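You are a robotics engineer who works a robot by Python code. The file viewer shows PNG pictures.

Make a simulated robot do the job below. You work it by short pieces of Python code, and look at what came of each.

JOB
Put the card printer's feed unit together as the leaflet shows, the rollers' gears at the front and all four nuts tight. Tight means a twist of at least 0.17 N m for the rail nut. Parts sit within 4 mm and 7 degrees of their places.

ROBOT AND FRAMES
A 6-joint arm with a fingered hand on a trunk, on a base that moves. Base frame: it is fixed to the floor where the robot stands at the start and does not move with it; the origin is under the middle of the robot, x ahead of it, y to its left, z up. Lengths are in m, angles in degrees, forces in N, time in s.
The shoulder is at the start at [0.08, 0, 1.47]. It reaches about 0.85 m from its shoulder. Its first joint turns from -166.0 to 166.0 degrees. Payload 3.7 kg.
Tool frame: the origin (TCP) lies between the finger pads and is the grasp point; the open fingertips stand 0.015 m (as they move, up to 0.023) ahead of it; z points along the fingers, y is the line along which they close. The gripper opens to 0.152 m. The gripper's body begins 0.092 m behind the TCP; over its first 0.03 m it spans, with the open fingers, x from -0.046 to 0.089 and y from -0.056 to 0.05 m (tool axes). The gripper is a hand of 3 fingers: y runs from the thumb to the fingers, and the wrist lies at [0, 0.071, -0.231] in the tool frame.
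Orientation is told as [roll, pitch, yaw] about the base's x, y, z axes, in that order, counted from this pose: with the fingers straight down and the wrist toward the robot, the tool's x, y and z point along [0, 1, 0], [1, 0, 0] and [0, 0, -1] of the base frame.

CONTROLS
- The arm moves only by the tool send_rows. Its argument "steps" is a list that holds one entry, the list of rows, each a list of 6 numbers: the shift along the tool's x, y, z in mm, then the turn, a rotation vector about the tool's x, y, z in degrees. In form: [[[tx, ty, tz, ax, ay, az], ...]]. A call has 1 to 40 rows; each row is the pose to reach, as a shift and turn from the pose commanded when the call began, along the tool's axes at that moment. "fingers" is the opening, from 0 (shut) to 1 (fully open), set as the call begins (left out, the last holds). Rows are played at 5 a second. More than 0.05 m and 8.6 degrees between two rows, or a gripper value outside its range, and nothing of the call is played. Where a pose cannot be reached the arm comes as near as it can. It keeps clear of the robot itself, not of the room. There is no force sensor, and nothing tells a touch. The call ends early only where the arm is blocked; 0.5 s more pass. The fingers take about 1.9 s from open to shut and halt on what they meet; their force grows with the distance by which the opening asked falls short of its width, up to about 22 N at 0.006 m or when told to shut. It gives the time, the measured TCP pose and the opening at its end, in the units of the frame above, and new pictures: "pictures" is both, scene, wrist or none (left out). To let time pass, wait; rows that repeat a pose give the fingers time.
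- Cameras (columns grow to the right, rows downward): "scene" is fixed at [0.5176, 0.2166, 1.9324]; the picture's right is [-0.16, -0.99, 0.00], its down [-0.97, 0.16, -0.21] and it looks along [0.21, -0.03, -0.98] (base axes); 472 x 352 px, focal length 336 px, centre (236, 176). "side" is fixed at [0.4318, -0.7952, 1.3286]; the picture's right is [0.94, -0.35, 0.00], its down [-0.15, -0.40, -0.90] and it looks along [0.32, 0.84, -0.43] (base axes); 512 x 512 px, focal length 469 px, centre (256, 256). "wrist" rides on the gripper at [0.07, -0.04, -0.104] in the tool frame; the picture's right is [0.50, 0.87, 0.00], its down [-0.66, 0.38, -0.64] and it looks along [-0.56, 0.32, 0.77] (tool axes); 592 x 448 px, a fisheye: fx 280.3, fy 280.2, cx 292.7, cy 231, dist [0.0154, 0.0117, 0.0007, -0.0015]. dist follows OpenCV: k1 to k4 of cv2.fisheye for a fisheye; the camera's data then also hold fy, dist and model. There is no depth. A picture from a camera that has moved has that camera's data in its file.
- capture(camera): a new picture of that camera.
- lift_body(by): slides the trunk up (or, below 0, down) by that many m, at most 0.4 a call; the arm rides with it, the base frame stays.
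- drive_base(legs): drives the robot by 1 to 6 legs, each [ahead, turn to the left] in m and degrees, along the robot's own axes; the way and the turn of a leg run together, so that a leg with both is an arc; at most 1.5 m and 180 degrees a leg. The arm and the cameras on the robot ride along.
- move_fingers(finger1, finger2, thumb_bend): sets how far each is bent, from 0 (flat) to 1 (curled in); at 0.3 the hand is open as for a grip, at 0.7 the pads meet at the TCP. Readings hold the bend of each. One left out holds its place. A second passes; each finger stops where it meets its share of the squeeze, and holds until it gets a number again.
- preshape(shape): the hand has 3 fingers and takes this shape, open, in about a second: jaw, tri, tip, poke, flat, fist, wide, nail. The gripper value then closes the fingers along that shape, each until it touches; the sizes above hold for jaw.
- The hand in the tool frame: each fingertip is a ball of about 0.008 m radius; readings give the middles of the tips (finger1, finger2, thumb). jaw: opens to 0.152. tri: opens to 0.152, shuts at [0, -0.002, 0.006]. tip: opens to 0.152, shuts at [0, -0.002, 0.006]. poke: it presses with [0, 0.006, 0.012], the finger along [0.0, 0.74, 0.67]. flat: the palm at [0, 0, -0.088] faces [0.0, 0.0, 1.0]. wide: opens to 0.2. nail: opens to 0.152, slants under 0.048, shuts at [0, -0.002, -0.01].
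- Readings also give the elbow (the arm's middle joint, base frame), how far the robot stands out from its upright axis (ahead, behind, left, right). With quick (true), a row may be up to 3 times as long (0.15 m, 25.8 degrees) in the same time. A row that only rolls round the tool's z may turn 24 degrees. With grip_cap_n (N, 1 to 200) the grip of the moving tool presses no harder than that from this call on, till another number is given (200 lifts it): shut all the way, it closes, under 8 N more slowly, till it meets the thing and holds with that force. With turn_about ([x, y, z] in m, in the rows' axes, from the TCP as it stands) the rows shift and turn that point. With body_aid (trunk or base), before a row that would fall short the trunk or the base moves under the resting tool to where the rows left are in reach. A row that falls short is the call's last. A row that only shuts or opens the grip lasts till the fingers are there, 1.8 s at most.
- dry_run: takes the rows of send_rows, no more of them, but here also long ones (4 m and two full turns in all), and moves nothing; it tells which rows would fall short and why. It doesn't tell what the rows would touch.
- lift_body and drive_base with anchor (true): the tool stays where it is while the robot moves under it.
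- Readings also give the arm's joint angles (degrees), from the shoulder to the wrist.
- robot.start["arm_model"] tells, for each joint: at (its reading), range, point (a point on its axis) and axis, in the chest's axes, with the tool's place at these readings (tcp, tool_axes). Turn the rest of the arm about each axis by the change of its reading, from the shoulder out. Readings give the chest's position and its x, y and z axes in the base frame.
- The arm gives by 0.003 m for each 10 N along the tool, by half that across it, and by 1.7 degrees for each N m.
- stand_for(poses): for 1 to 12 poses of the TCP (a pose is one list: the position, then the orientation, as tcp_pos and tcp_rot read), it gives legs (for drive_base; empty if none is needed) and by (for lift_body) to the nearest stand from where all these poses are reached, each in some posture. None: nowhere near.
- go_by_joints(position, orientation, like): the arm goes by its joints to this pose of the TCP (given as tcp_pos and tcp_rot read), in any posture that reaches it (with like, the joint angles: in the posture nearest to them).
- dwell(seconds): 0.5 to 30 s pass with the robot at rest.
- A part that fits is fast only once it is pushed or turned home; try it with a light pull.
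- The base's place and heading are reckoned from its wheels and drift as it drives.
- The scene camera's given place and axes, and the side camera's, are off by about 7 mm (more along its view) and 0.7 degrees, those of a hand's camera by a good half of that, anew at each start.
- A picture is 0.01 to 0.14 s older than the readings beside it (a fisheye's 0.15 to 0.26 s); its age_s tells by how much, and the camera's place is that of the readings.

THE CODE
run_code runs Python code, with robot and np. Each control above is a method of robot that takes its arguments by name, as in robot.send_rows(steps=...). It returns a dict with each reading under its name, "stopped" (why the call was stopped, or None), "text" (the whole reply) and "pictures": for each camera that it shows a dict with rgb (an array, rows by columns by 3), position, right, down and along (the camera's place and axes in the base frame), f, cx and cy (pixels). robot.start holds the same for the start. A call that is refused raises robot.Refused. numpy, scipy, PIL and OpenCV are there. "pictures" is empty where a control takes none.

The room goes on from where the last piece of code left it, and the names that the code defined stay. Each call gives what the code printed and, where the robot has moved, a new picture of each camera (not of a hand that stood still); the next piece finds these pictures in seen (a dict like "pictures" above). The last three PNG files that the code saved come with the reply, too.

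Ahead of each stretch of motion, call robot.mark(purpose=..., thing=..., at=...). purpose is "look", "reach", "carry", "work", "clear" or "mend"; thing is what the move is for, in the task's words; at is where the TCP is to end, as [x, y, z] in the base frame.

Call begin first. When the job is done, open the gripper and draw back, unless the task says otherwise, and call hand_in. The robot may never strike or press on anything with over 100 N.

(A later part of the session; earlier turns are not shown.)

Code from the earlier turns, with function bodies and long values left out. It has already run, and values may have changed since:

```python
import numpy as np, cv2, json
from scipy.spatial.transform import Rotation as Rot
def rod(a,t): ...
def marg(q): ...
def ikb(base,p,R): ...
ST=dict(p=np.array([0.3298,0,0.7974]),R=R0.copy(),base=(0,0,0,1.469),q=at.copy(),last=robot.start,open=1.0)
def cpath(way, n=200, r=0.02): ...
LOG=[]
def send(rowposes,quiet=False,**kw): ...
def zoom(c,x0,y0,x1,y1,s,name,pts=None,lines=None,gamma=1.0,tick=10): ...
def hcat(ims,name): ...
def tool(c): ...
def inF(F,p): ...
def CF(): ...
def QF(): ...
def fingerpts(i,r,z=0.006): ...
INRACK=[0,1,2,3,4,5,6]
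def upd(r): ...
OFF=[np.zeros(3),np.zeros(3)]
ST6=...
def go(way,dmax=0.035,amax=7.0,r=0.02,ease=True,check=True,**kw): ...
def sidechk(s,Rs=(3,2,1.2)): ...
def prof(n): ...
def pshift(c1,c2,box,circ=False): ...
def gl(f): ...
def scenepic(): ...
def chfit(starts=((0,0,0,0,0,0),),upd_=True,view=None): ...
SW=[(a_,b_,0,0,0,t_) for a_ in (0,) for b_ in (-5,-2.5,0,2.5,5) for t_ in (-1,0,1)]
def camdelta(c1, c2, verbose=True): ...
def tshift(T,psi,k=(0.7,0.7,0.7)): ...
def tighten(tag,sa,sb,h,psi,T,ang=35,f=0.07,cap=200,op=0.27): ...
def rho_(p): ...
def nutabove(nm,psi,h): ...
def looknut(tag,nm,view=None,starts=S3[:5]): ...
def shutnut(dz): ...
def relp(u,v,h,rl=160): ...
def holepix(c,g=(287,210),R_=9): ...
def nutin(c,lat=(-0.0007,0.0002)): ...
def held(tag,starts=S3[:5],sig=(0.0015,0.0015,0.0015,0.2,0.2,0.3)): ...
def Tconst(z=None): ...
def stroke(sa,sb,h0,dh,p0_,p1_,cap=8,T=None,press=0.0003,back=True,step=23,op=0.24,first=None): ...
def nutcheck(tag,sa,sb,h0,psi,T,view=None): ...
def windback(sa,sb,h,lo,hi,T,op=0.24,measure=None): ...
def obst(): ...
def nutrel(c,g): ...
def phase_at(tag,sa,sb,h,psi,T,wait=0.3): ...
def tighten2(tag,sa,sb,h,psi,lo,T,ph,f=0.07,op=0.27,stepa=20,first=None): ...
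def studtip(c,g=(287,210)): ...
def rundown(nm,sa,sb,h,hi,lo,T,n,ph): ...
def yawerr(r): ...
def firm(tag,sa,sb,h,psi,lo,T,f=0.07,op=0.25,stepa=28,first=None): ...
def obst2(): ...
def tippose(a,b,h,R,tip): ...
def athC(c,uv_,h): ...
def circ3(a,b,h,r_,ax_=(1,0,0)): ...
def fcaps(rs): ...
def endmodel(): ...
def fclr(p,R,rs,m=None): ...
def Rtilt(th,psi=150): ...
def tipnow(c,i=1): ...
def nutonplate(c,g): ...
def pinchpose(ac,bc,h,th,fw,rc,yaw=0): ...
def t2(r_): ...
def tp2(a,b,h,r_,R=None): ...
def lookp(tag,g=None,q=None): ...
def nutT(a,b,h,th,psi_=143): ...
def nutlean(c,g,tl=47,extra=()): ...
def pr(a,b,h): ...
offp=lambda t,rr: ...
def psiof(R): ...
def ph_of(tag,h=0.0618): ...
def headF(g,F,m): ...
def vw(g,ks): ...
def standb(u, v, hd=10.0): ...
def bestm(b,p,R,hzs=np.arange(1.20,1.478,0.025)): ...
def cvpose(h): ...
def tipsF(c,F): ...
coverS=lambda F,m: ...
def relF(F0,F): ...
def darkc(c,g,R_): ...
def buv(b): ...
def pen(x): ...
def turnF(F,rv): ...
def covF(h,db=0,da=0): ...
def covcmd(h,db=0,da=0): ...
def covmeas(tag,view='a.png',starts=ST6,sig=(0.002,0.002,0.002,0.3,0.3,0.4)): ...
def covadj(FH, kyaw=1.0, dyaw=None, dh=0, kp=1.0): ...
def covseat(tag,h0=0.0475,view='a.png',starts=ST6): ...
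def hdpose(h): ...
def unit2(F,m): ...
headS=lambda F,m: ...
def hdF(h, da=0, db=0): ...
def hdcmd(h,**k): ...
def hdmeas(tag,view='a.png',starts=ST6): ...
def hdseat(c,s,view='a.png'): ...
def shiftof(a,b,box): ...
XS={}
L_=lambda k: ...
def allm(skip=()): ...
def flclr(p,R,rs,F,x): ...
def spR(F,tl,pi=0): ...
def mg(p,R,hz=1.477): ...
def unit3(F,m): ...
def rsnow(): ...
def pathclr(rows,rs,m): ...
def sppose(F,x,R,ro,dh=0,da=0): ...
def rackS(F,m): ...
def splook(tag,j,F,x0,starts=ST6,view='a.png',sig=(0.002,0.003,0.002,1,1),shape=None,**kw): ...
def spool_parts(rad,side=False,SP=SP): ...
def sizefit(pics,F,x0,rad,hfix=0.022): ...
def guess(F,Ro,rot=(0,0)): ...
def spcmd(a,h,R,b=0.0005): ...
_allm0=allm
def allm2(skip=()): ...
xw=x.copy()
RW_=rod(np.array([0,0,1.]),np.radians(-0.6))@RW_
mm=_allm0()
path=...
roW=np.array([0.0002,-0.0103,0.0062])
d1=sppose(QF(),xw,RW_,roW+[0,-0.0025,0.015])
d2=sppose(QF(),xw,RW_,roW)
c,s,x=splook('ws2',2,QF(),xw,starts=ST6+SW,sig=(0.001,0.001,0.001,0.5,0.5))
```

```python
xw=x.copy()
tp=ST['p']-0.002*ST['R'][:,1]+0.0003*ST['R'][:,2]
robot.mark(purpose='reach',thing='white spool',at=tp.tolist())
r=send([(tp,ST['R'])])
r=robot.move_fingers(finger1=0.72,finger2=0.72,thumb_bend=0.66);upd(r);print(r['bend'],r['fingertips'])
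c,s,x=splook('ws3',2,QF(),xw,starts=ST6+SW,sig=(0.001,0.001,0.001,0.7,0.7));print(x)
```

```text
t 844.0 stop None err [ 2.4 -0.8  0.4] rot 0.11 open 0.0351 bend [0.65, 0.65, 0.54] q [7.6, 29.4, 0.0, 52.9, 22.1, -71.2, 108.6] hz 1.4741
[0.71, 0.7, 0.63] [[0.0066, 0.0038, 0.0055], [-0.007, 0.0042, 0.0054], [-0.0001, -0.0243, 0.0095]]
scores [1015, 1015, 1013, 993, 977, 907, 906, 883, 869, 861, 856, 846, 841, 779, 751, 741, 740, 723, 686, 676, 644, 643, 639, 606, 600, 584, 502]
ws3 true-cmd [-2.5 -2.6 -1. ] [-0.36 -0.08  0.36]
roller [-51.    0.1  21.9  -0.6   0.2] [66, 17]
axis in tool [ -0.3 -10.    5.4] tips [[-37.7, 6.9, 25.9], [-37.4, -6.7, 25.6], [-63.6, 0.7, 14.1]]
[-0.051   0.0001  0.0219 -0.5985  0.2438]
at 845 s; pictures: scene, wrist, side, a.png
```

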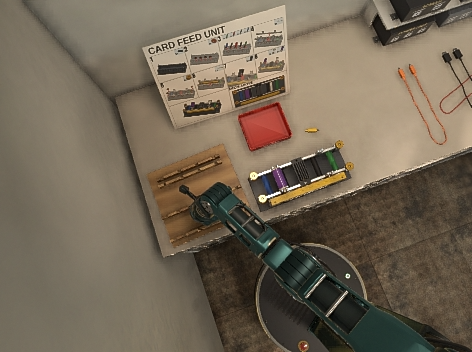

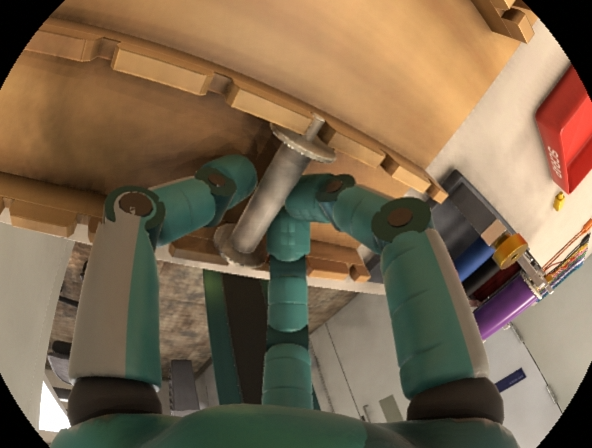

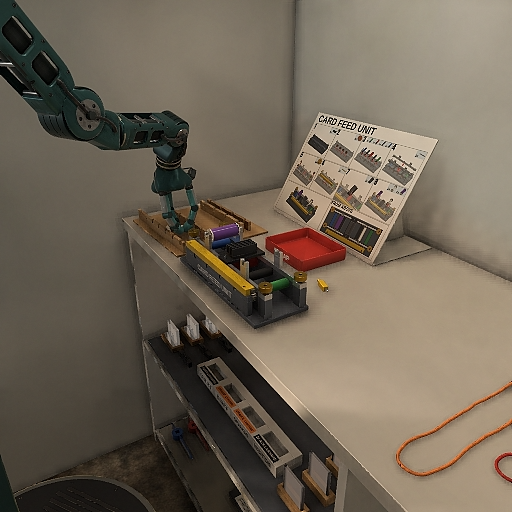

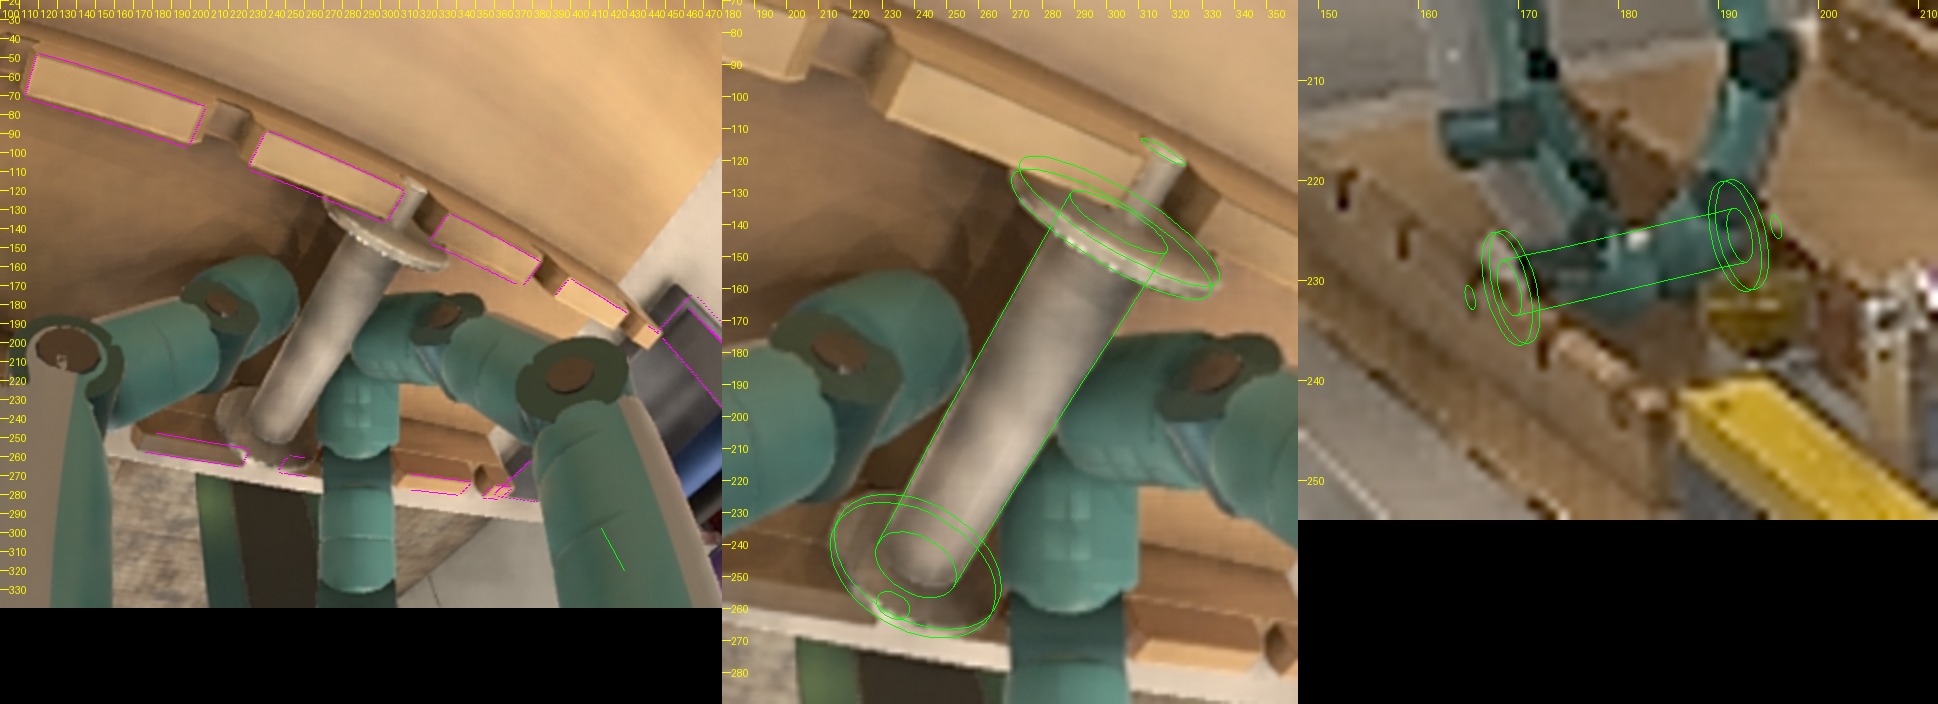

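```python
p_,R_=tool(c);Ro=R_.T@(QF()(*x[:3])-p_)
robot.mark(purpose='carry',thing='white spool',at=spcmd(0.0752,0.0838,spR(CF(),-18,2.4))[0].tolist())
p0_=ST['p'].copy()
r=send([(p0_+[0,0,d/1000],ST['R']) for d in (2,6,13,22,30)])
INRACK.remove(2)
c,s,x=splook('ws4',2,QF(),guess(QF(),Ro,(-0.6,0.2)),starts=ST6+SW,sig=(0.001,0.001,0.001,1.5,1.5));print(x,r['fingertips'])
```

```text
t 846.9 stop None err [ 0.7  1.6 -0.4] rot 0.14 open 0.0151 bend [0.71, 0.7, 0.63] q [7.6, 28.0, 0.0, 62.2, 21.3, -78.4, 111.6] hz 1.4741
scores [942, 934, 934, 871, 862, 854, 826, 813, 804, 799, 788, 785, 748, 747, 701, 697, 671, 668, 640, 629, 626, 587, 573, 570, 548, 518, 404]
ws4 true-cmd [-3.3 -2.9 -1.5] [-0.46 -0.04  0.39]
roller [-50.3   0.2  51.4   0.4   0.4] [27, 10]
axis in tool [-0.  -8.5  5.9] tips [[-38.6, 6.7, 55.4], [-38.2, -6.9, 55.1], [-64.5, 0.4, 43.6]]
[-0.0503  0.0002  0.0514  0.3844  0.4083] [[0.0066, 0.0038, 0.0055], [-0.007, 0.0042, 0.0054], [-0.0001, -0.0243, 0.0095]]
at 847 s; pictures: scene, wrist, side, a.png
```

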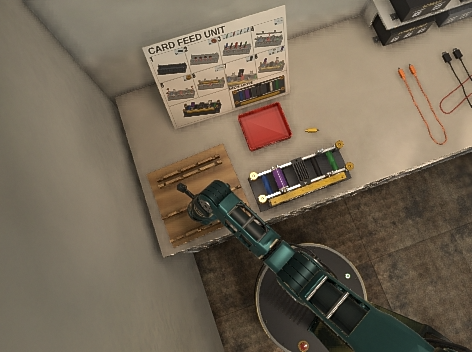

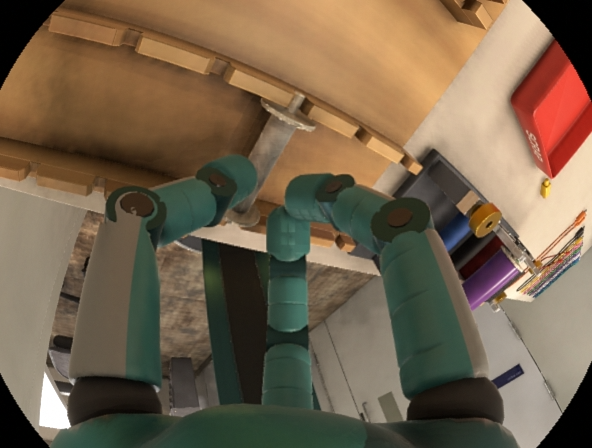

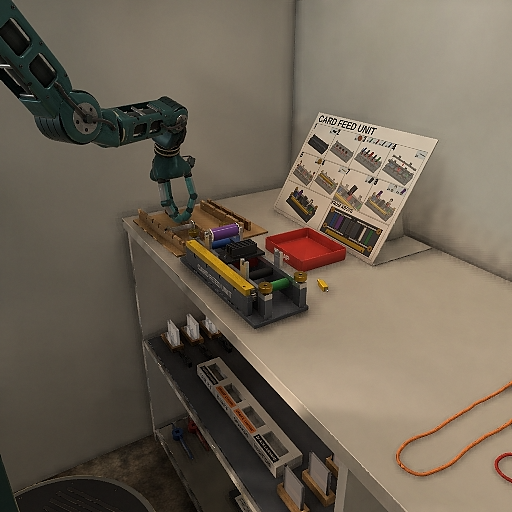

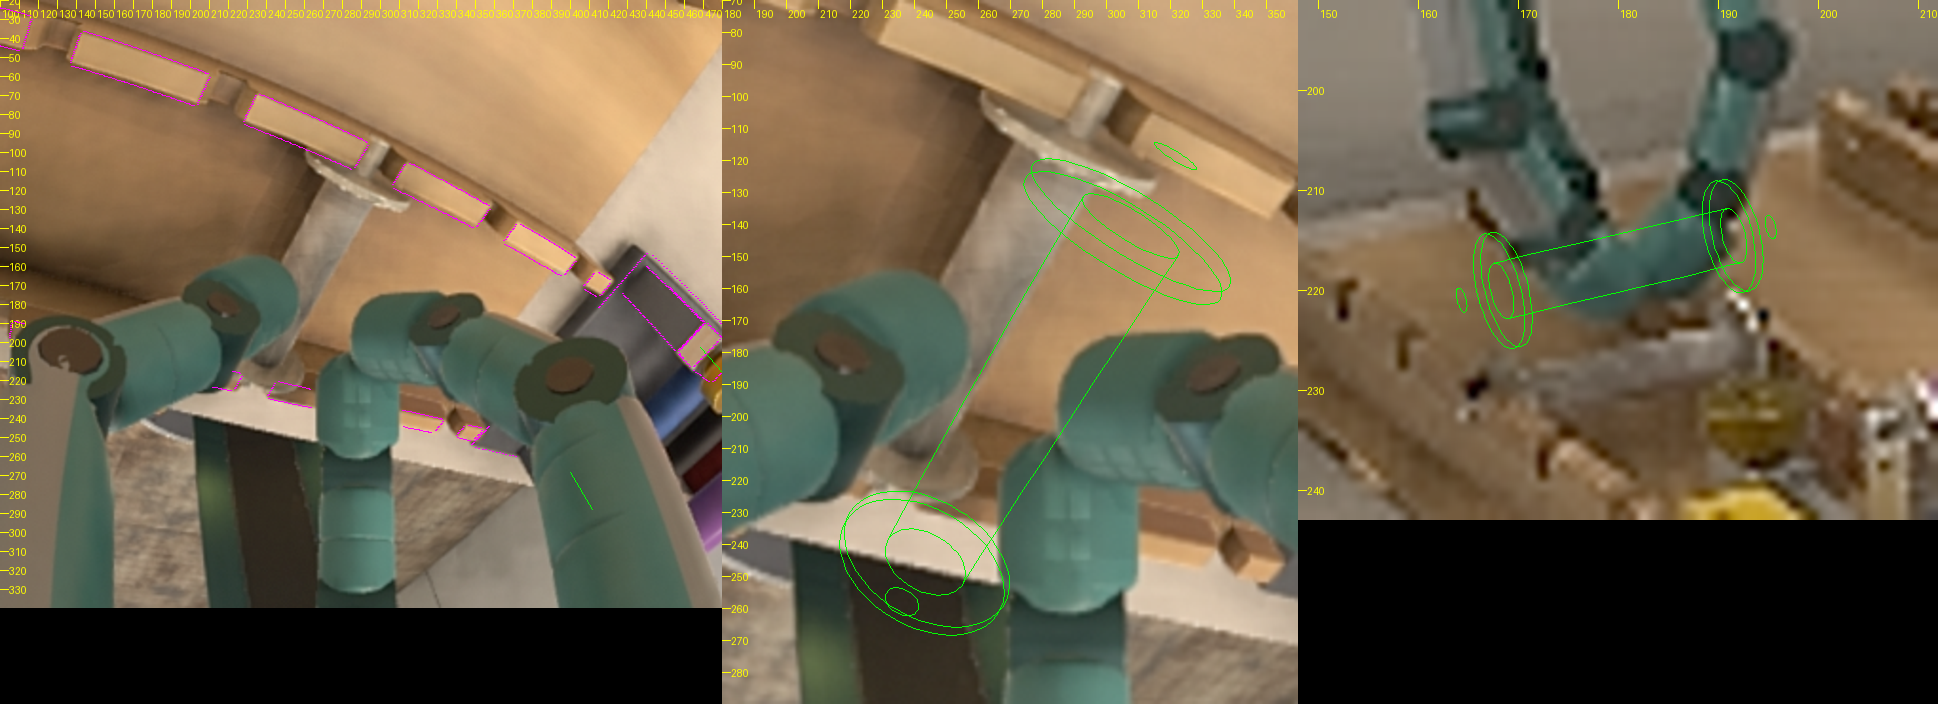

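```python
INRACK.append(2)
c,s,x=splook('ws5',2,QF(),xw,starts=ST6+SW,sig=(0.001,0.002,0.001,1,0.5));print(x)
print(ST['last']['text'][:1500])
```

```text
scores [935, 933, 933, 919, 856, 853, 831, 823, 822, 814, 794, 786, 760, 746, 743, 715, 679, 672, 669, 634, 610, 592, 577, 566, 524, 514, 467]
ws5 true-cmd [-3.4 -2.8 -1.4] [-0.71 -0.23  0.4 ]
roller [-50.6  -0.1  22.1  -0.9   0.3] [65, 37]
axis in tool [ -1.3 -16.9  34. ] tips [[-38.7, 6.7, 55.5], [-38.3, -6.9, 55.3], [-64.5, 0.4, 43.6]]
[-0.0506 -0.0001  0.0221 -0.9003  0.2789]
time_s: 846.9
tcp_pos: [0.6623, 0.2679, 0.9133]
tcp_rot: [2.5, -15.9, -78.9]
opening: 0.0151
shape: fingers
bend: [0.71, 0.7, 0.63]
fingertips: [[0.0066, 0.0038, 0.0055], [-0.007, 0.0042, 0.0054], [-0.0001, -0.0243, 0.0095]]
joint angles: [7.6, 28.0, 0.0, 62.2, 21.3, -78.4, 111.6]
elbow: [0.4442, 0.107, 1.1872]
joints allow a turn about the tool's z of: [50.0, -50.0]
trunk travel left (down, up): [-0.834, 0.006]
robot x, y, heading: [0.2289, -0.0597, 43.5]
stands out: [0.663, 0.268, 0.304, 0.304]
chest position: [0.2292, -0.0607, 1.4741]
chest axes: [[0.7236, 0.6902, -0.0001], [-0.6902, 0.7236, -0.0001], [0.0, 0.0001, 1.0]]
at 847 s; pictures: a.png
```

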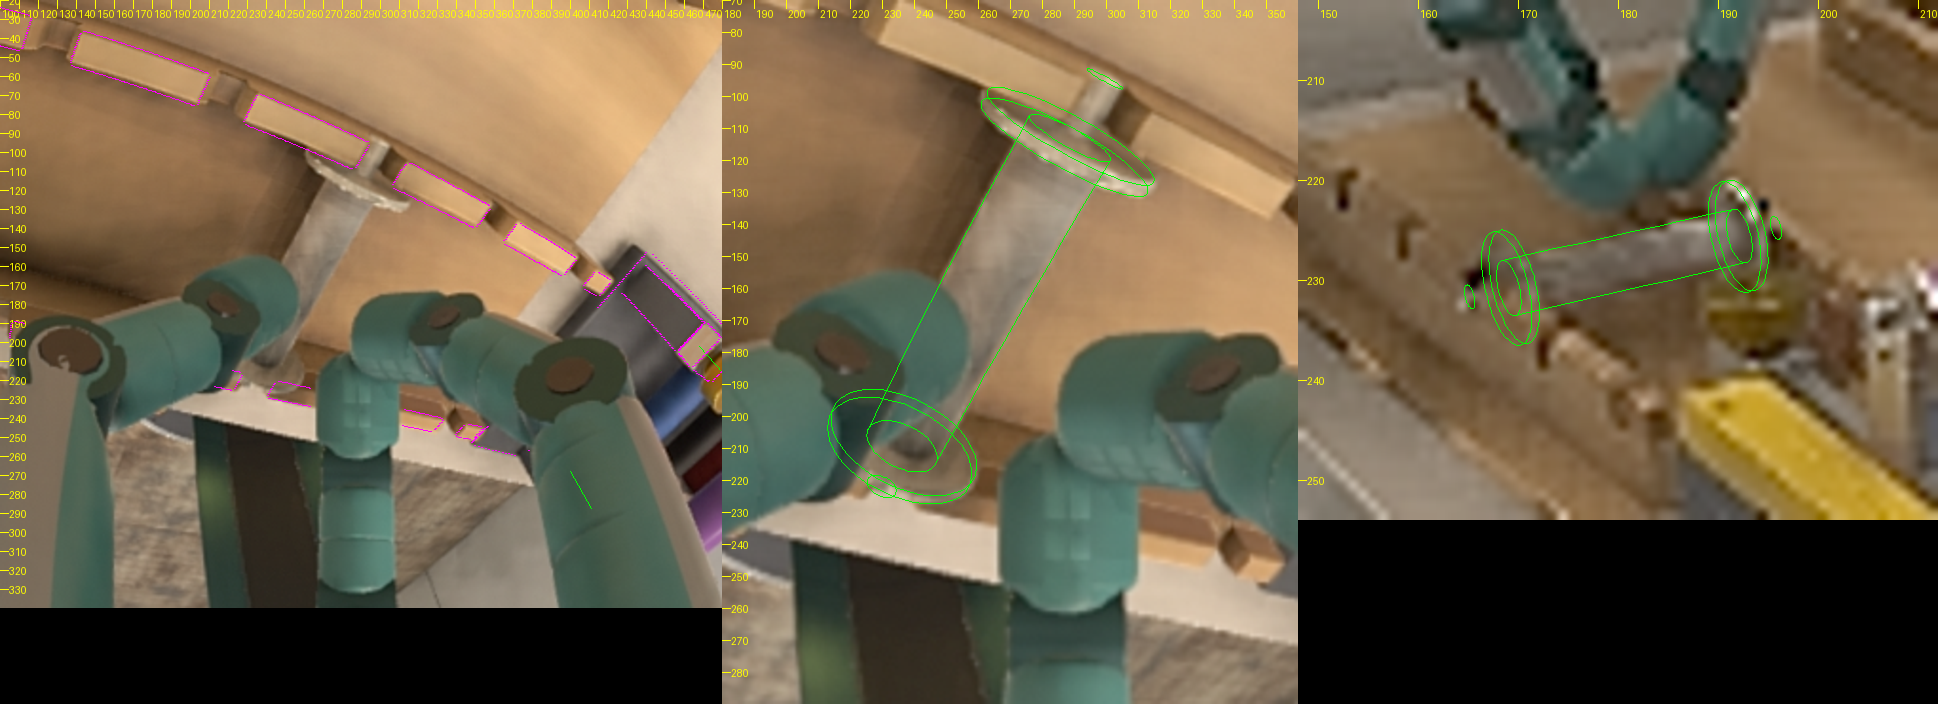

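```python
last=None
for L in LOG:
    b=L.get('bend');t=L.get('fingertips')
    if b and t!=last and (0.6<=b[2]<=0.68 or L['time_s']>800): print(L['time_s'],L.get('shape'),b,t,L['opening'])
    last=t
```

```text
5.3 tri [0.61, 0.6, 0.61] [[0.0217, 0.0132, 0.0058], [-0.0249, 0.013, 0.0056], [0.0003, -0.0262, 0.0061]] 0.0361
626.6 tri [0.6, 0.61, 0.6] [[0.0232, 0.0135, 0.006], [-0.0231, 0.0131, 0.006], [0.0003, -0.0269, 0.0059]] 0.0371
627.9 tri [0.6, 0.58, 0.6] [[0.0232, 0.0135, 0.006], [-0.0256, 0.0151, 0.0074], [0.0003, -0.0269, 0.0059]] 0.0385
631.1 tri [0.6, 0.62, 0.6] [[0.0232, 0.0135, 0.006], [-0.0215, 0.0118, 0.0045], [0.0003, -0.0269, 0.0059]] 0.0377
632.6 tri [0.6, 0.6, 0.6] [[0.0232, 0.0135, 0.006], [-0.0237, 0.0139, 0.0072], [0.0003, -0.0269, 0.0059]] 0.0371
634.0 tri [0.6, 0.61, 0.6] [[0.0232, 0.0135, 0.006], [-0.0228, 0.013, 0.0065], [0.0003, -0.0269, 0.0059]] 0.0379
635.7 tri [0.6, 0.6, 0.6] [[0.0232, 0.0135, 0.006], [-0.0239, 0.014, 0.0073], [0.0003, -0.0269, 0.0059]] 0.0374
637.1 tri [0.66, 0.65, 0.62] [[0.0148, 0.0079, 0.0037], [-0.0169, 0.0099, 0.0045], [-0.0007, -0.02, 0.0051]] 0.0302
638.3 tri [0.66, 0.65, 0.63] [[0.0154, 0.0089, 0.0052], [-0.0169, 0.0091, 0.0046], [-0.0007, -0.02, 0.0051]] 0.028
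640.8 tri [0.67, 0.68, 0.67] [[0.011, 0.0073, 0.0059], [-0.0111, 0.0064, 0.0056], [0.0, -0.0142, 0.0059]] 0.0107
642.9 tri [0.67, 0.68, 0.67] [[0.0121, 0.0072, 0.0059], [-0.0111, 0.0064, 0.0056], [0.0, -0.0142, 0.0059]] 0.0107
651.5 tri [0.63, 0.62, 0.62] [[0.0195, 0.0106, 0.0051], [-0.0206, 0.0105, 0.0062], [0.0003, -0.023, 0.0061]] 0.0294
653.5 tri [0.63, 0.6, 0.62] [[0.0195, 0.0106, 0.0051], [-0.0235, 0.0134, 0.0072], [0.0003, -0.023, 0.0061]] 0.0298
655.7 tri [0.63, 0.63, 0.62] [[0.0195, 0.0106, 0.0051], [-0.0186, 0.0115, 0.0063], [0.0003, -0.023, 0.0061]] 0.0292
657.3 tri [0.61, 0.6, 0.6] [[0.0219, 0.0134, 0.0063], [-0.0234, 0.0139, 0.0062], [0.0001, -0.0265, 0.0065]] 0.0361
660.5 tri [0.61, 0.61, 0.61] [[0.0231, 0.0133, 0.0074], [-0.0223, 0.0132, 0.0071], [0.0003, -0.0246, 0.0061]] 0.0332
662.0 tri [0.65, 0.65, 0.64] [[0.015, 0.0092, 0.0054], [-0.0169, 0.0084, 0.0051], [0.0, -0.0194, 0.0044]] 0.0234
663.2 tri [0.65, 0.65, 0.64] [[0.015, 0.009, 0.0063], [-0.0169, 0.0084, 0.0051], [0.0, -0.0194, 0.0044]] 0.023
665.9 tri [0.65, 0.65, 0.64] [[0.0143, 0.0088, 0.0053], [-0.0169, 0.0084, 0.0051], [0.0, -0.0194, 0.0044]] 0.0229
667.7 tri [0.65, 0.65, 0.64] [[0.0143, 0.0088, 0.0053], [-0.0169, 0.0084, 0.0051], [-0.0002, -0.019, 0.0072]] 0.0229
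668.5 tri [0.65, 0.65, 0.64] [[0.0143, 0.0088, 0.0053], [-0.0143, 0.009, 0.004], [-0.0002, -0.019, 0.0072]] 0.0229
670.2 tri [0.66, 0.65, 0.64] [[0.0148, 0.009, 0.005], [-0.0165, 0.0092, 0.0047], [0.0002, -0.0186, 0.0052]] 0.0233
672.8 tri [0.6, 0.6, 0.61] [[0.0231, 0.0125, 0.0055], [-0.0233, 0.0126, 0.0058], [-0.0004, -0.0275, 0.0077]] 0.0345
674.8 tri [0.65, 0.65, 0.65] [[0.0152, 0.0088, 0.006], [-0.0143, 0.0096, 0.0065], [0.0, -0.018, 0.0064]] 0.0183
677.9 tri [0.6, 0.6, 0.6] [[0.0225, 0.0132, 0.0058], [-0.0227, 0.0128, 0.0055], [0.0, -0.0267, 0.0061]] 0.0374
680.2 tri [0.66, 0.65, 0.64] [[0.0135, 0.0082, 0.0059], [-0.0149, 0.0078, 0.0065], [-0.0009, -0.0189, 0.0056]] 0.0206
682.6 tri [0.61, 0.6, 0.6] [[0.023, 0.0125, 0.0065], [-0.0231, 0.0135, 0.0059], [-0.0005, -0.0258, 0.0065]] 0.0379
685.0 tri [0.66, 0.65, 0.63] [[0.0135, 0.0084, 0.0068], [-0.015, 0.0086, 0.0074], [-0.0001, -0.0198, 0.0058]] 0.0201
687.5 tri [0.6, 0.6, 0.6] [[0.023, 0.0132, 0.0063], [-0.0239, 0.0144, 0.0059], [0.0001, -0.0266, 0.0061]] 0.0381
690.2 tri [0.66, 0.65, 0.64] [[0.0131, 0.0085, 0.0043], [-0.0149, 0.0094, 0.0054], [0.0, -0.0185, 0.006]] 0.0212
692.6 tri [0.6, 0.6, 0.6] [[0.0231, 0.013, 0.0068], [-0.0228, 0.0137, 0.0058], [-0.0003, -0.0273, 0.0056]] 0.0388
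695.5 tri [0.66, 0.66, 0.63] [[0.0142, 0.0083, 0.0051], [-0.0155, 0.0092, 0.0054], [0.0005, -0.0193, 0.0056]] 0.0236
698.0 tri [0.61, 0.6, 0.6] [[0.0232, 0.0135, 0.0064], [-0.0226, 0.0131, 0.0062], [-0.0001, -0.0261, 0.006]] 0.0358
700.4 tri [0.66, 0.65, 0.64] [[0.0138, 0.0075, 0.0063], [-0.0148, 0.0085, 0.0063], [-0.0005, -0.0192, 0.006]] 0.0206
702.9 tri [0.61, 0.6, 0.6] [[0.0222, 0.0131, 0.0065], [-0.0224, 0.0127, 0.0065], [0.0002, -0.0249, 0.0061]] 0.0368
705.1 tri [0.66, 0.65, 0.63] [[0.0134, 0.0077, 0.0053], [-0.0147, 0.0091, 0.0061], [-0.0001, -0.0198, 0.0057]] 0.0219
707.6 tri [0.6, 0.6, 0.6] [[0.024, 0.013, 0.0067], [-0.0231, 0.0123, 0.006], [-0.0006, -0.0265, 0.0059]] 0.0381
709.9 tri [0.66, 0.65, 0.64] [[0.0143, 0.0086, 0.0051], [-0.0162, 0.0087, 0.0062], [0.0005, -0.0189, 0.0047]] 0.0221
712.3 tri [0.61, 0.61, 0.61] [[0.0225, 0.0129, 0.0059], [-0.0231, 0.013, 0.0057], [-0.0008, -0.0276, 0.0075]] 0.0362
714.9 tri [0.66, 0.65, 0.63] [[0.0152, 0.0094, 0.0052], [-0.0159, 0.0086, 0.006], [0.0001, -0.019, 0.0042]] 0.0239
717.3 tri [0.61, 0.61, 0.6] [[0.0229, 0.0127, 0.0059], [-0.0236, 0.0119, 0.0065], [0.0009, -0.0269, 0.0058]] 0.0357
719.8 tri [0.65, 0.65, 0.64] [[0.0151, 0.009, 0.0059], [-0.0152, 0.0091, 0.0065], [0.0001, -0.0191, 0.0056]] 0.0189
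722.3 tri [0.6, 0.6, 0.61] [[0.0224, 0.0129, 0.008], [-0.0232, 0.0131, 0.0062], [-0.0002, -0.0268, 0.0063]] 0.0358
724.7 tri [0.66, 0.65, 0.64] [[0.0137, 0.0082, 0.0064], [-0.0156, 0.0085, 0.0064], [0.0003, -0.0191, 0.0052]] 0.0206
727.1 tri [0.6, 0.6, 0.6] [[0.0229, 0.014, 0.0053], [-0.0222, 0.0127, 0.0059], [0.0003, -0.0259, 0.0061]] 0.0374
729.0 tri [0.67, 0.66, 0.63] [[0.0138, 0.0083, 0.0032], [-0.0149, 0.0091, 0.0039], [0.0003, -0.0186, 0.0038]] 0.0265
730.5 tri [0.67, 0.66, 0.63] [[0.0138, 0.0083, 0.0032], [-0.0159, 0.0091, 0.0044], [-0.0001, -0.0172, 0.0039]] 0.0267
734.2 tri [0.61, 0.61, 0.6] [[0.0211, 0.0133, 0.0052], [-0.0228, 0.0125, 0.006], [0.0002, -0.0261, 0.0056]] 0.0384
735.6 tri [0.6, 0.6, 0.61] [[0.0225, 0.0132, 0.0058], [-0.0228, 0.0125, 0.006], [0.0009, -0.0265, 0.0061]] 0.0368
738.0 tri [0.67, 0.64, 0.66] [[0.0129, 0.0073, 0.0042], [-0.0163, 0.0094, 0.0056], [0.0003, -0.0156, 0.0053]] 0.0166
739.2 tri [0.67, 0.64, 0.66] [[0.0129, 0.0073, 0.0042], [-0.0172, 0.0098, 0.0069], [-0.0006, -0.0153, 0.0057]] 0.0166
742.0 tri [0.61, 0.61, 0.6] [[0.0218, 0.0136, 0.0058], [-0.0226, 0.0125, 0.0064], [0.0007, -0.0263, 0.0061]] 0.0362
743.6 tri [0.67, 0.67, 0.63] [[0.0124, 0.008, 0.0054], [-0.0136, 0.0083, 0.0036], [-0.0004, -0.0186, 0.0047]] 0.0239
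744.8 tri [0.6, 0.6, 0.6] [[0.0233, 0.0124, 0.0062], [-0.0239, 0.0134, 0.0065], [0.0, -0.0274, 0.0062]] 0.0386
746.3 tri [0.6, 0.6, 0.6] [[0.0246, 0.014, 0.0065], [-0.0239, 0.0134, 0.0065], [0.0, -0.0274, 0.0062]] 0.0385
802.5 fingers [0.64, 0.64, 0.37] [[0.0169, 0.0097, 0.0064], [-0.0168, 0.01, 0.0063], [-0.0001, -0.0757, 0.0064]] 0.0729
805.8 fingers [0.66, 0.66, 0.44] [[0.0117, 0.0079, 0.0086], [-0.0117, 0.0068, 0.0081], [-0.0003, -0.0598, 0.0073]] 0.0531
807.0 fingers [0.66, 0.65, 0.44] [[0.0131, 0.0068, 0.009], [-0.0128, 0.0071, 0.0095], [-0.0003, -0.0598, 0.0073]] 0.0531
816.3 fingers [0.66, 0.65, 0.44] [[0.0125, 0.0065, 0.009], [-0.0128, 0.0071, 0.0095], [-0.0003, -0.0598, 0.0073]] 0.053
818.1 fingers [0.66, 0.65, 0.44] [[0.0128, 0.0066, 0.0096], [-0.0128, 0.0071, 0.0095], [-0.0003, -0.0598, 0.0073]] 0.053
819.1 fingers [0.63, 0.63, 0.41] [[0.0197, 0.0107, 0.0065], [-0.0189, 0.011, 0.0072], [-0.0004, -0.0687, 0.007]] 0.0671
820.4 fingers [0.63, 0.63, 0.41] [[0.0188, 0.0106, 0.0064], [-0.0193, 0.0103, 0.0053], [-0.0004, -0.0687, 0.007]] 0.067
821.4 fingers [0.65, 0.65, 0.53] [[0.0163, 0.0088, 0.0068], [-0.0155, 0.0088, 0.0052], [0.0, -0.041, 0.0061]] 0.0377
822.4 fingers [0.65, 0.65, 0.53] [[0.0163, 0.0088, 0.0068], [-0.0155, 0.0088, 0.0052], [0.0002, -0.0401, 0.0061]] 0.0366
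823.4 fingers [0.65, 0.65, 0.52] [[0.0163, 0.0088, 0.0068], [-0.0155, 0.0088, 0.0052], [-0.0004, -0.0402, 0.0054]] 0.0376
831.5 fingers [0.67, 0.67, 0.59] [[0.0119, 0.0067, 0.0073], [-0.011, 0.0052, 0.008], [0.0007, -0.0314, 0.0071]] 0.025
838.9 fingers [0.65, 0.65, 0.54] [[0.0155, 0.0097, 0.0072], [-0.0148, 0.0088, 0.0068], [-0.0001, -0.0389, 0.0059]] 0.0354
842.0 fingers [0.65, 0.65, 0.54] [[0.0149, 0.0086, 0.006], [-0.0147, 0.009, 0.0055], [-0.0001, -0.0389, 0.0059]] 0.0351
845.3 fingers [0.71, 0.7, 0.63] [[0.0066, 0.0038, 0.0055], [-0.007, 0.0042, 0.0054], [-0.0001, -0.0243, 0.0095]] 0.0152
at 847 s; pictures: none, as the robot has not moved
```

```python
xw=np.array([-0.0507,0.0,0.022,-0.85,0.1])
OFF[0],OFF[1]=offp((-3.2,-2.8,-0.8),(-0.4,-0.05,0.38))
roW=np.array([0.0002,-0.0066,0.0058])
d1=sppose(QF(),xw,RW_,roW+[0,-0.005,0.012]);d15=sppose(QF(),xw,RW_,roW+[0,-0.004,0.002]);d2=sppose(QF(),xw,RW_,roW)
path=cpath([(ST['p'],ST['R']),d1,d15,d2],r=0.004)
rs=[0.0153,0.0153,0.031]
print([flclr(p+OFF[0],RW_,rs,QF(),xw) for p,R in path[100::15]+[path[-1]]],fclr(d2[0]+OFF[0],RW_,rs,_allm0(skip=(2,))))
robot.mark(purpose='mend',thing='white spool',at=d2[0].tolist())
r=robot.move_fingers(finger1=0.66,finger2=0.66,thumb_bend=0.58);upd(r);print(r['bend'],r['fingertips'])
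r=go([d1,d15,d2],dmax=0.007,r=0.004)
c,s,x=splook('ws6',2,QF(),xw,starts=ST6+SW,sig=(0.001,0.001,0.001,0.5,0.5));print(x)
```

```text
[np.float64(7.2), np.float64(5.8), np.float64(4.7), np.float64(3.6), np.float64(2.7), np.float64(1.5), np.float64(-0.3), np.float64(-1.4)] [4.0, 1.8, 5.8]
[0.67, 0.66, 0.57] [[0.0131, 0.0081, 0.0064], [-0.0148, 0.0068, 0.0058], [-0.0002, -0.0327, 0.006]]
t 849.5 stop None err [ 0.7 -1.   1.6] rot 0.41 open 0.0278 bend [0.66, 0.66, 0.57] q [7.4, 29.8, 0.0, 52.3, 22.3, -71.3, 108.8] hz 1.4741
scores [984, 970, 970, 966, 930, 900, 868, 866, 840, 816, 808, 786, 773, 745, 719, 704, 682, 671, 658, 642, 630, 582, 553, 545, 504, 458, 404]
ws6 true-cmd [-3.5 -3.2 -0.1] [-0.71  0.04  0.39]
roller [-50.8  -0.   21.8  -0.5   0.2] [69, 18]
axis in tool [ 0.6 -6.6  6.7] tips [[-36.8, 12.3, 26.5], [-38.2, -15.5, 25.9], [-76.1, -0.6, 15.3]]
[-0.0508 -0.      0.0218 -0.4528  0.1827]
at 850 s; pictures: scene, wrist, side, a.png
```

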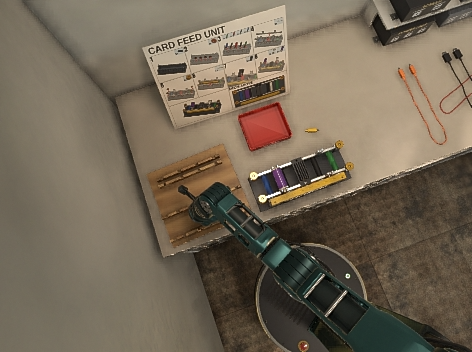

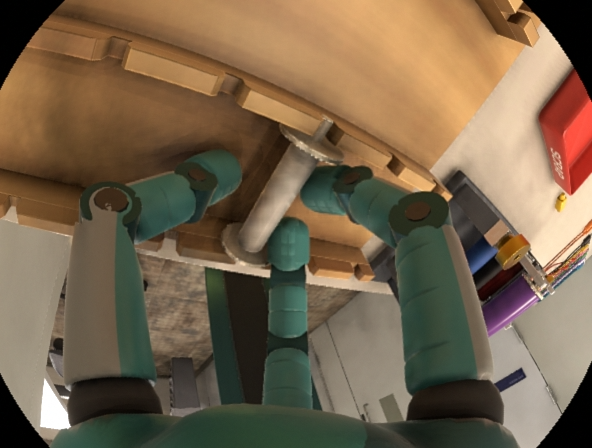

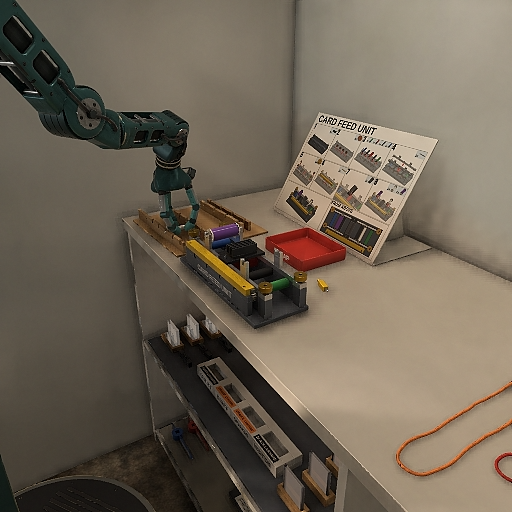

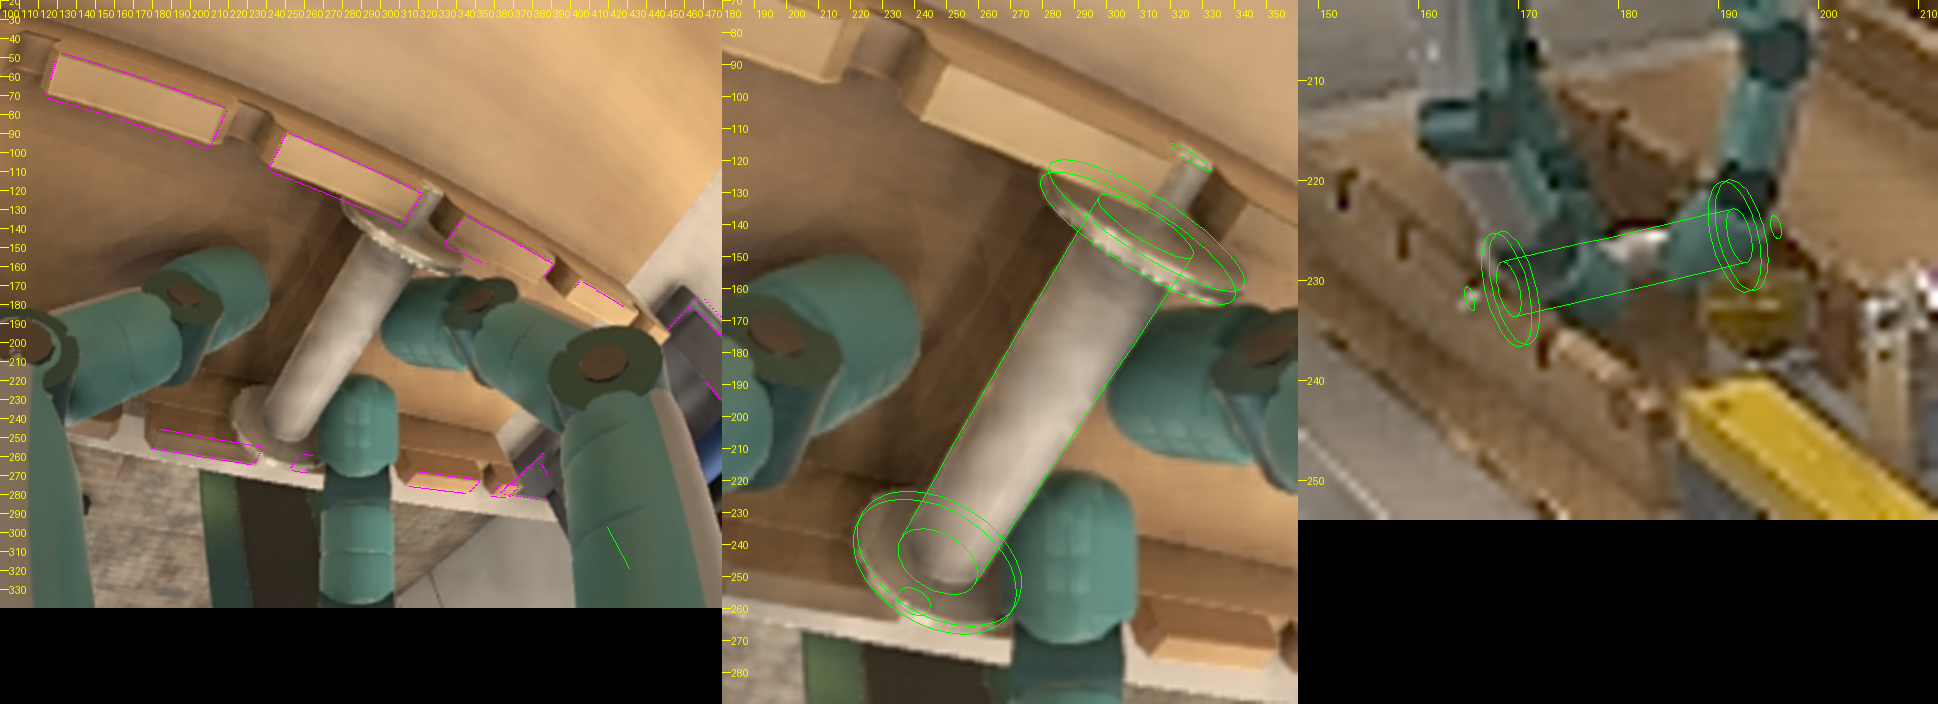

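```python
xw=x.copy()
r=robot.move_fingers(finger1=0.70,finger2=0.70,thumb_bend=0.69);upd(r);print(r['bend'],r['fingertips'],r['opening'])
c,s,x=splook('ws7',2,QF(),xw,starts=ST6+SW,sig=(0.001,0.001,0.001,0.7,0.7));print(x,c['last']['fingertips'],c['last']['opening'])
```

```text
[0.68, 0.67, 0.66] [[0.0101, 0.0062, 0.0076], [-0.0107, 0.0053, 0.0073], [0.0005, -0.0222, 0.0095]] 0.0141
scores [978, 978, 978, 970, 968, 900, 870, 850, 845, 844, 808, 799, 784, 756, 731, 713, 699, 662, 661, 653, 645, 637, 627, 596, 582, 572, 570]
ws7 true-cmd [-2.9 -3.1  0.7] [-0.59  0.1   0.4 ]
roller [-51.    0.3  22.1  -0.3   0.3] [65, 20]
axis in tool [ 0.7 -7.6  7. ] tips [[-37.6, 9.5, 25.6], [-38.6, -11.3, 25.0], [-64.4, 0.2, 15.7]]
[-0.051   0.0003  0.0221 -0.2861  0.2637] [[0.0101, 0.0062, 0.0076], [-0.0107, 0.0053, 0.0073], [0.0005, -0.0222, 0.0095]] 0.0141
at 851 s; pictures: scene, wrist, side, a.png
```

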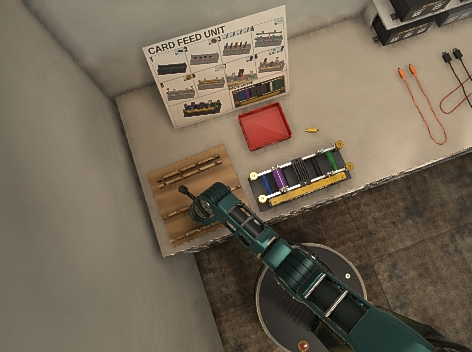

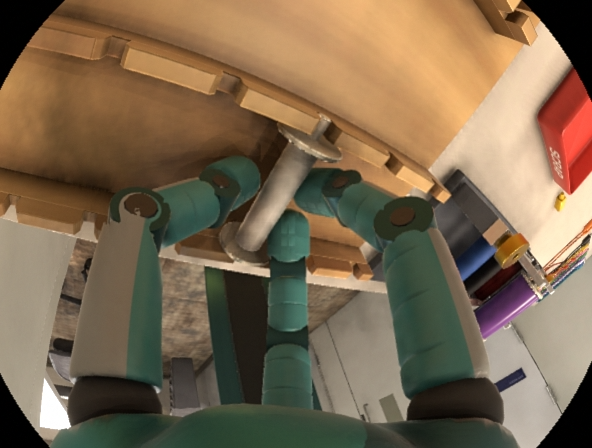

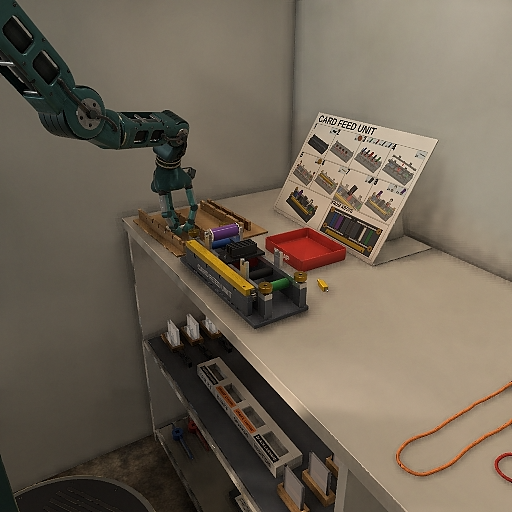

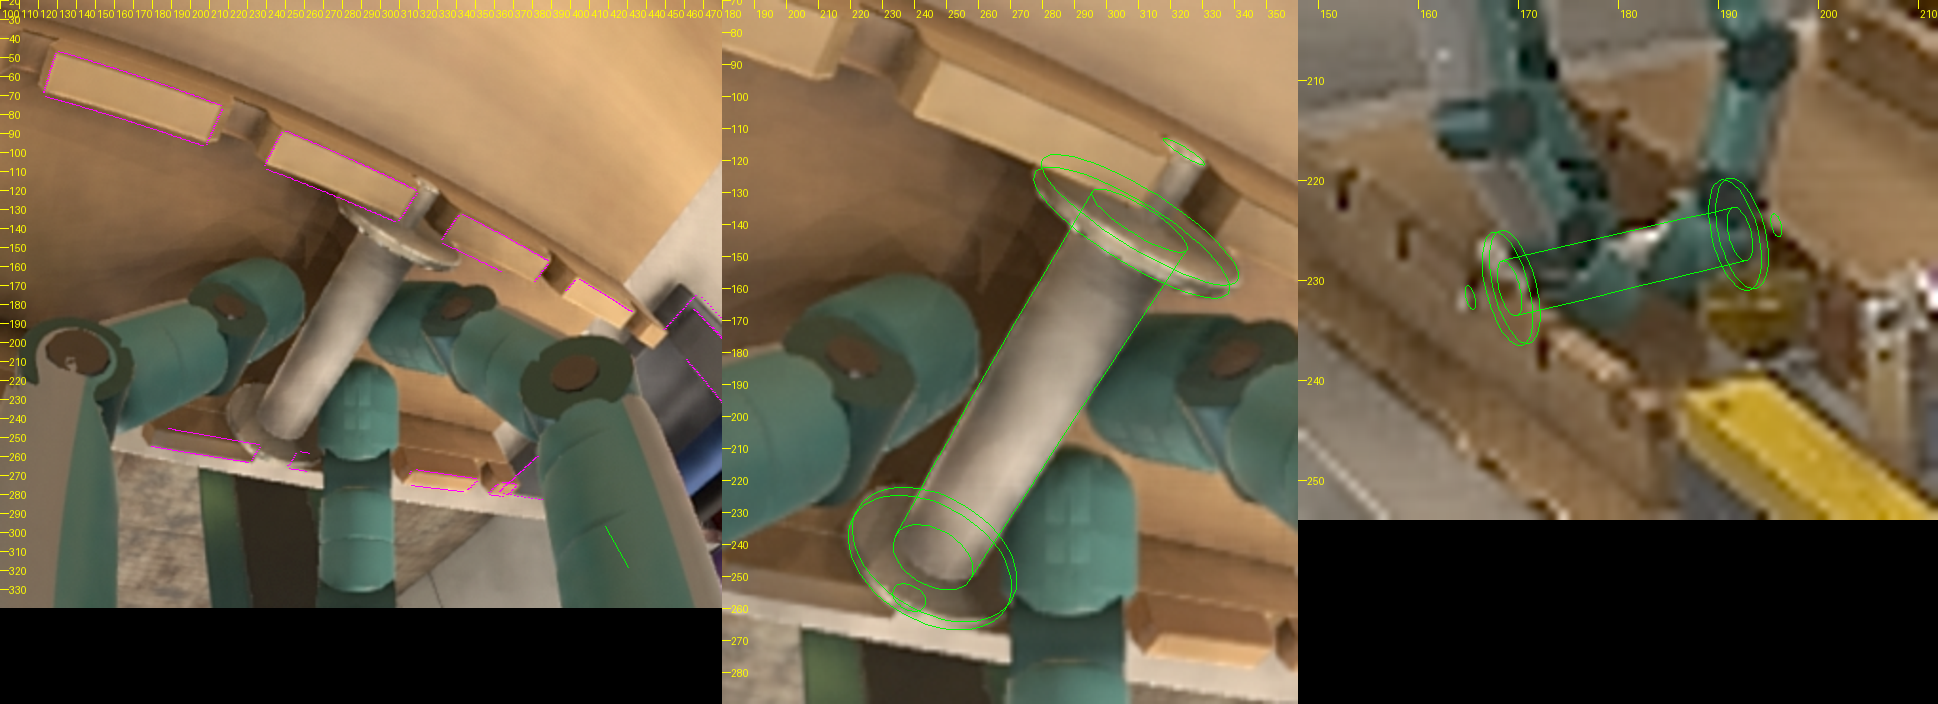

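```python
r=robot.move_fingers(thumb_bend=0.74);upd(r);print(r['bend'],r['fingertips'],r['opening'])
c,s,x=splook('ws8',2,QF(),xw,starts=ST6+SW,sig=(0.001,0.001,0.001,0.7,0.7));print(x,c['last']['fingertips'],c['last']['opening'])
hcat([zoom(c,200,130,330,260,7,None,gamma=0.75)],'b.png')
```

```text
[0.68, 0.68, 0.66] [[0.0093, 0.0051, 0.0072], [-0.0102, 0.0063, 0.0068], [0.0001, -0.0193, 0.0082]] 0.0118
scores [1005, 999, 997, 997, 997, 924, 919, 918, 912, 878, 848, 836, 822, 739, 725, 723, 696, 687, 680, 673, 644, 640, 638, 635, 605, 558, 543]
ws8 true-cmd [-3.  -3.3 -0. ] [-0.6   0.06  0.42]
roller [-51.    0.   22.2  -0.6   0.2] [60, 17]
axis in tool [ 0.8 -7.2  6.2] tips [[-38.9, 8.5, 24.9], [-37.8, -11.0, 25.0], [-62.1, -0.5, 17.0]]
[-0.051   0.      0.0222 -0.6345  0.2387] [[0.0093, 0.0051, 0.0072], [-0.0102, 0.0063, 0.0068], [0.0001, -0.0193, 0.0082]] 0.0118
at 852 s; pictures: scene, wrist, side, a.png, b.png
```

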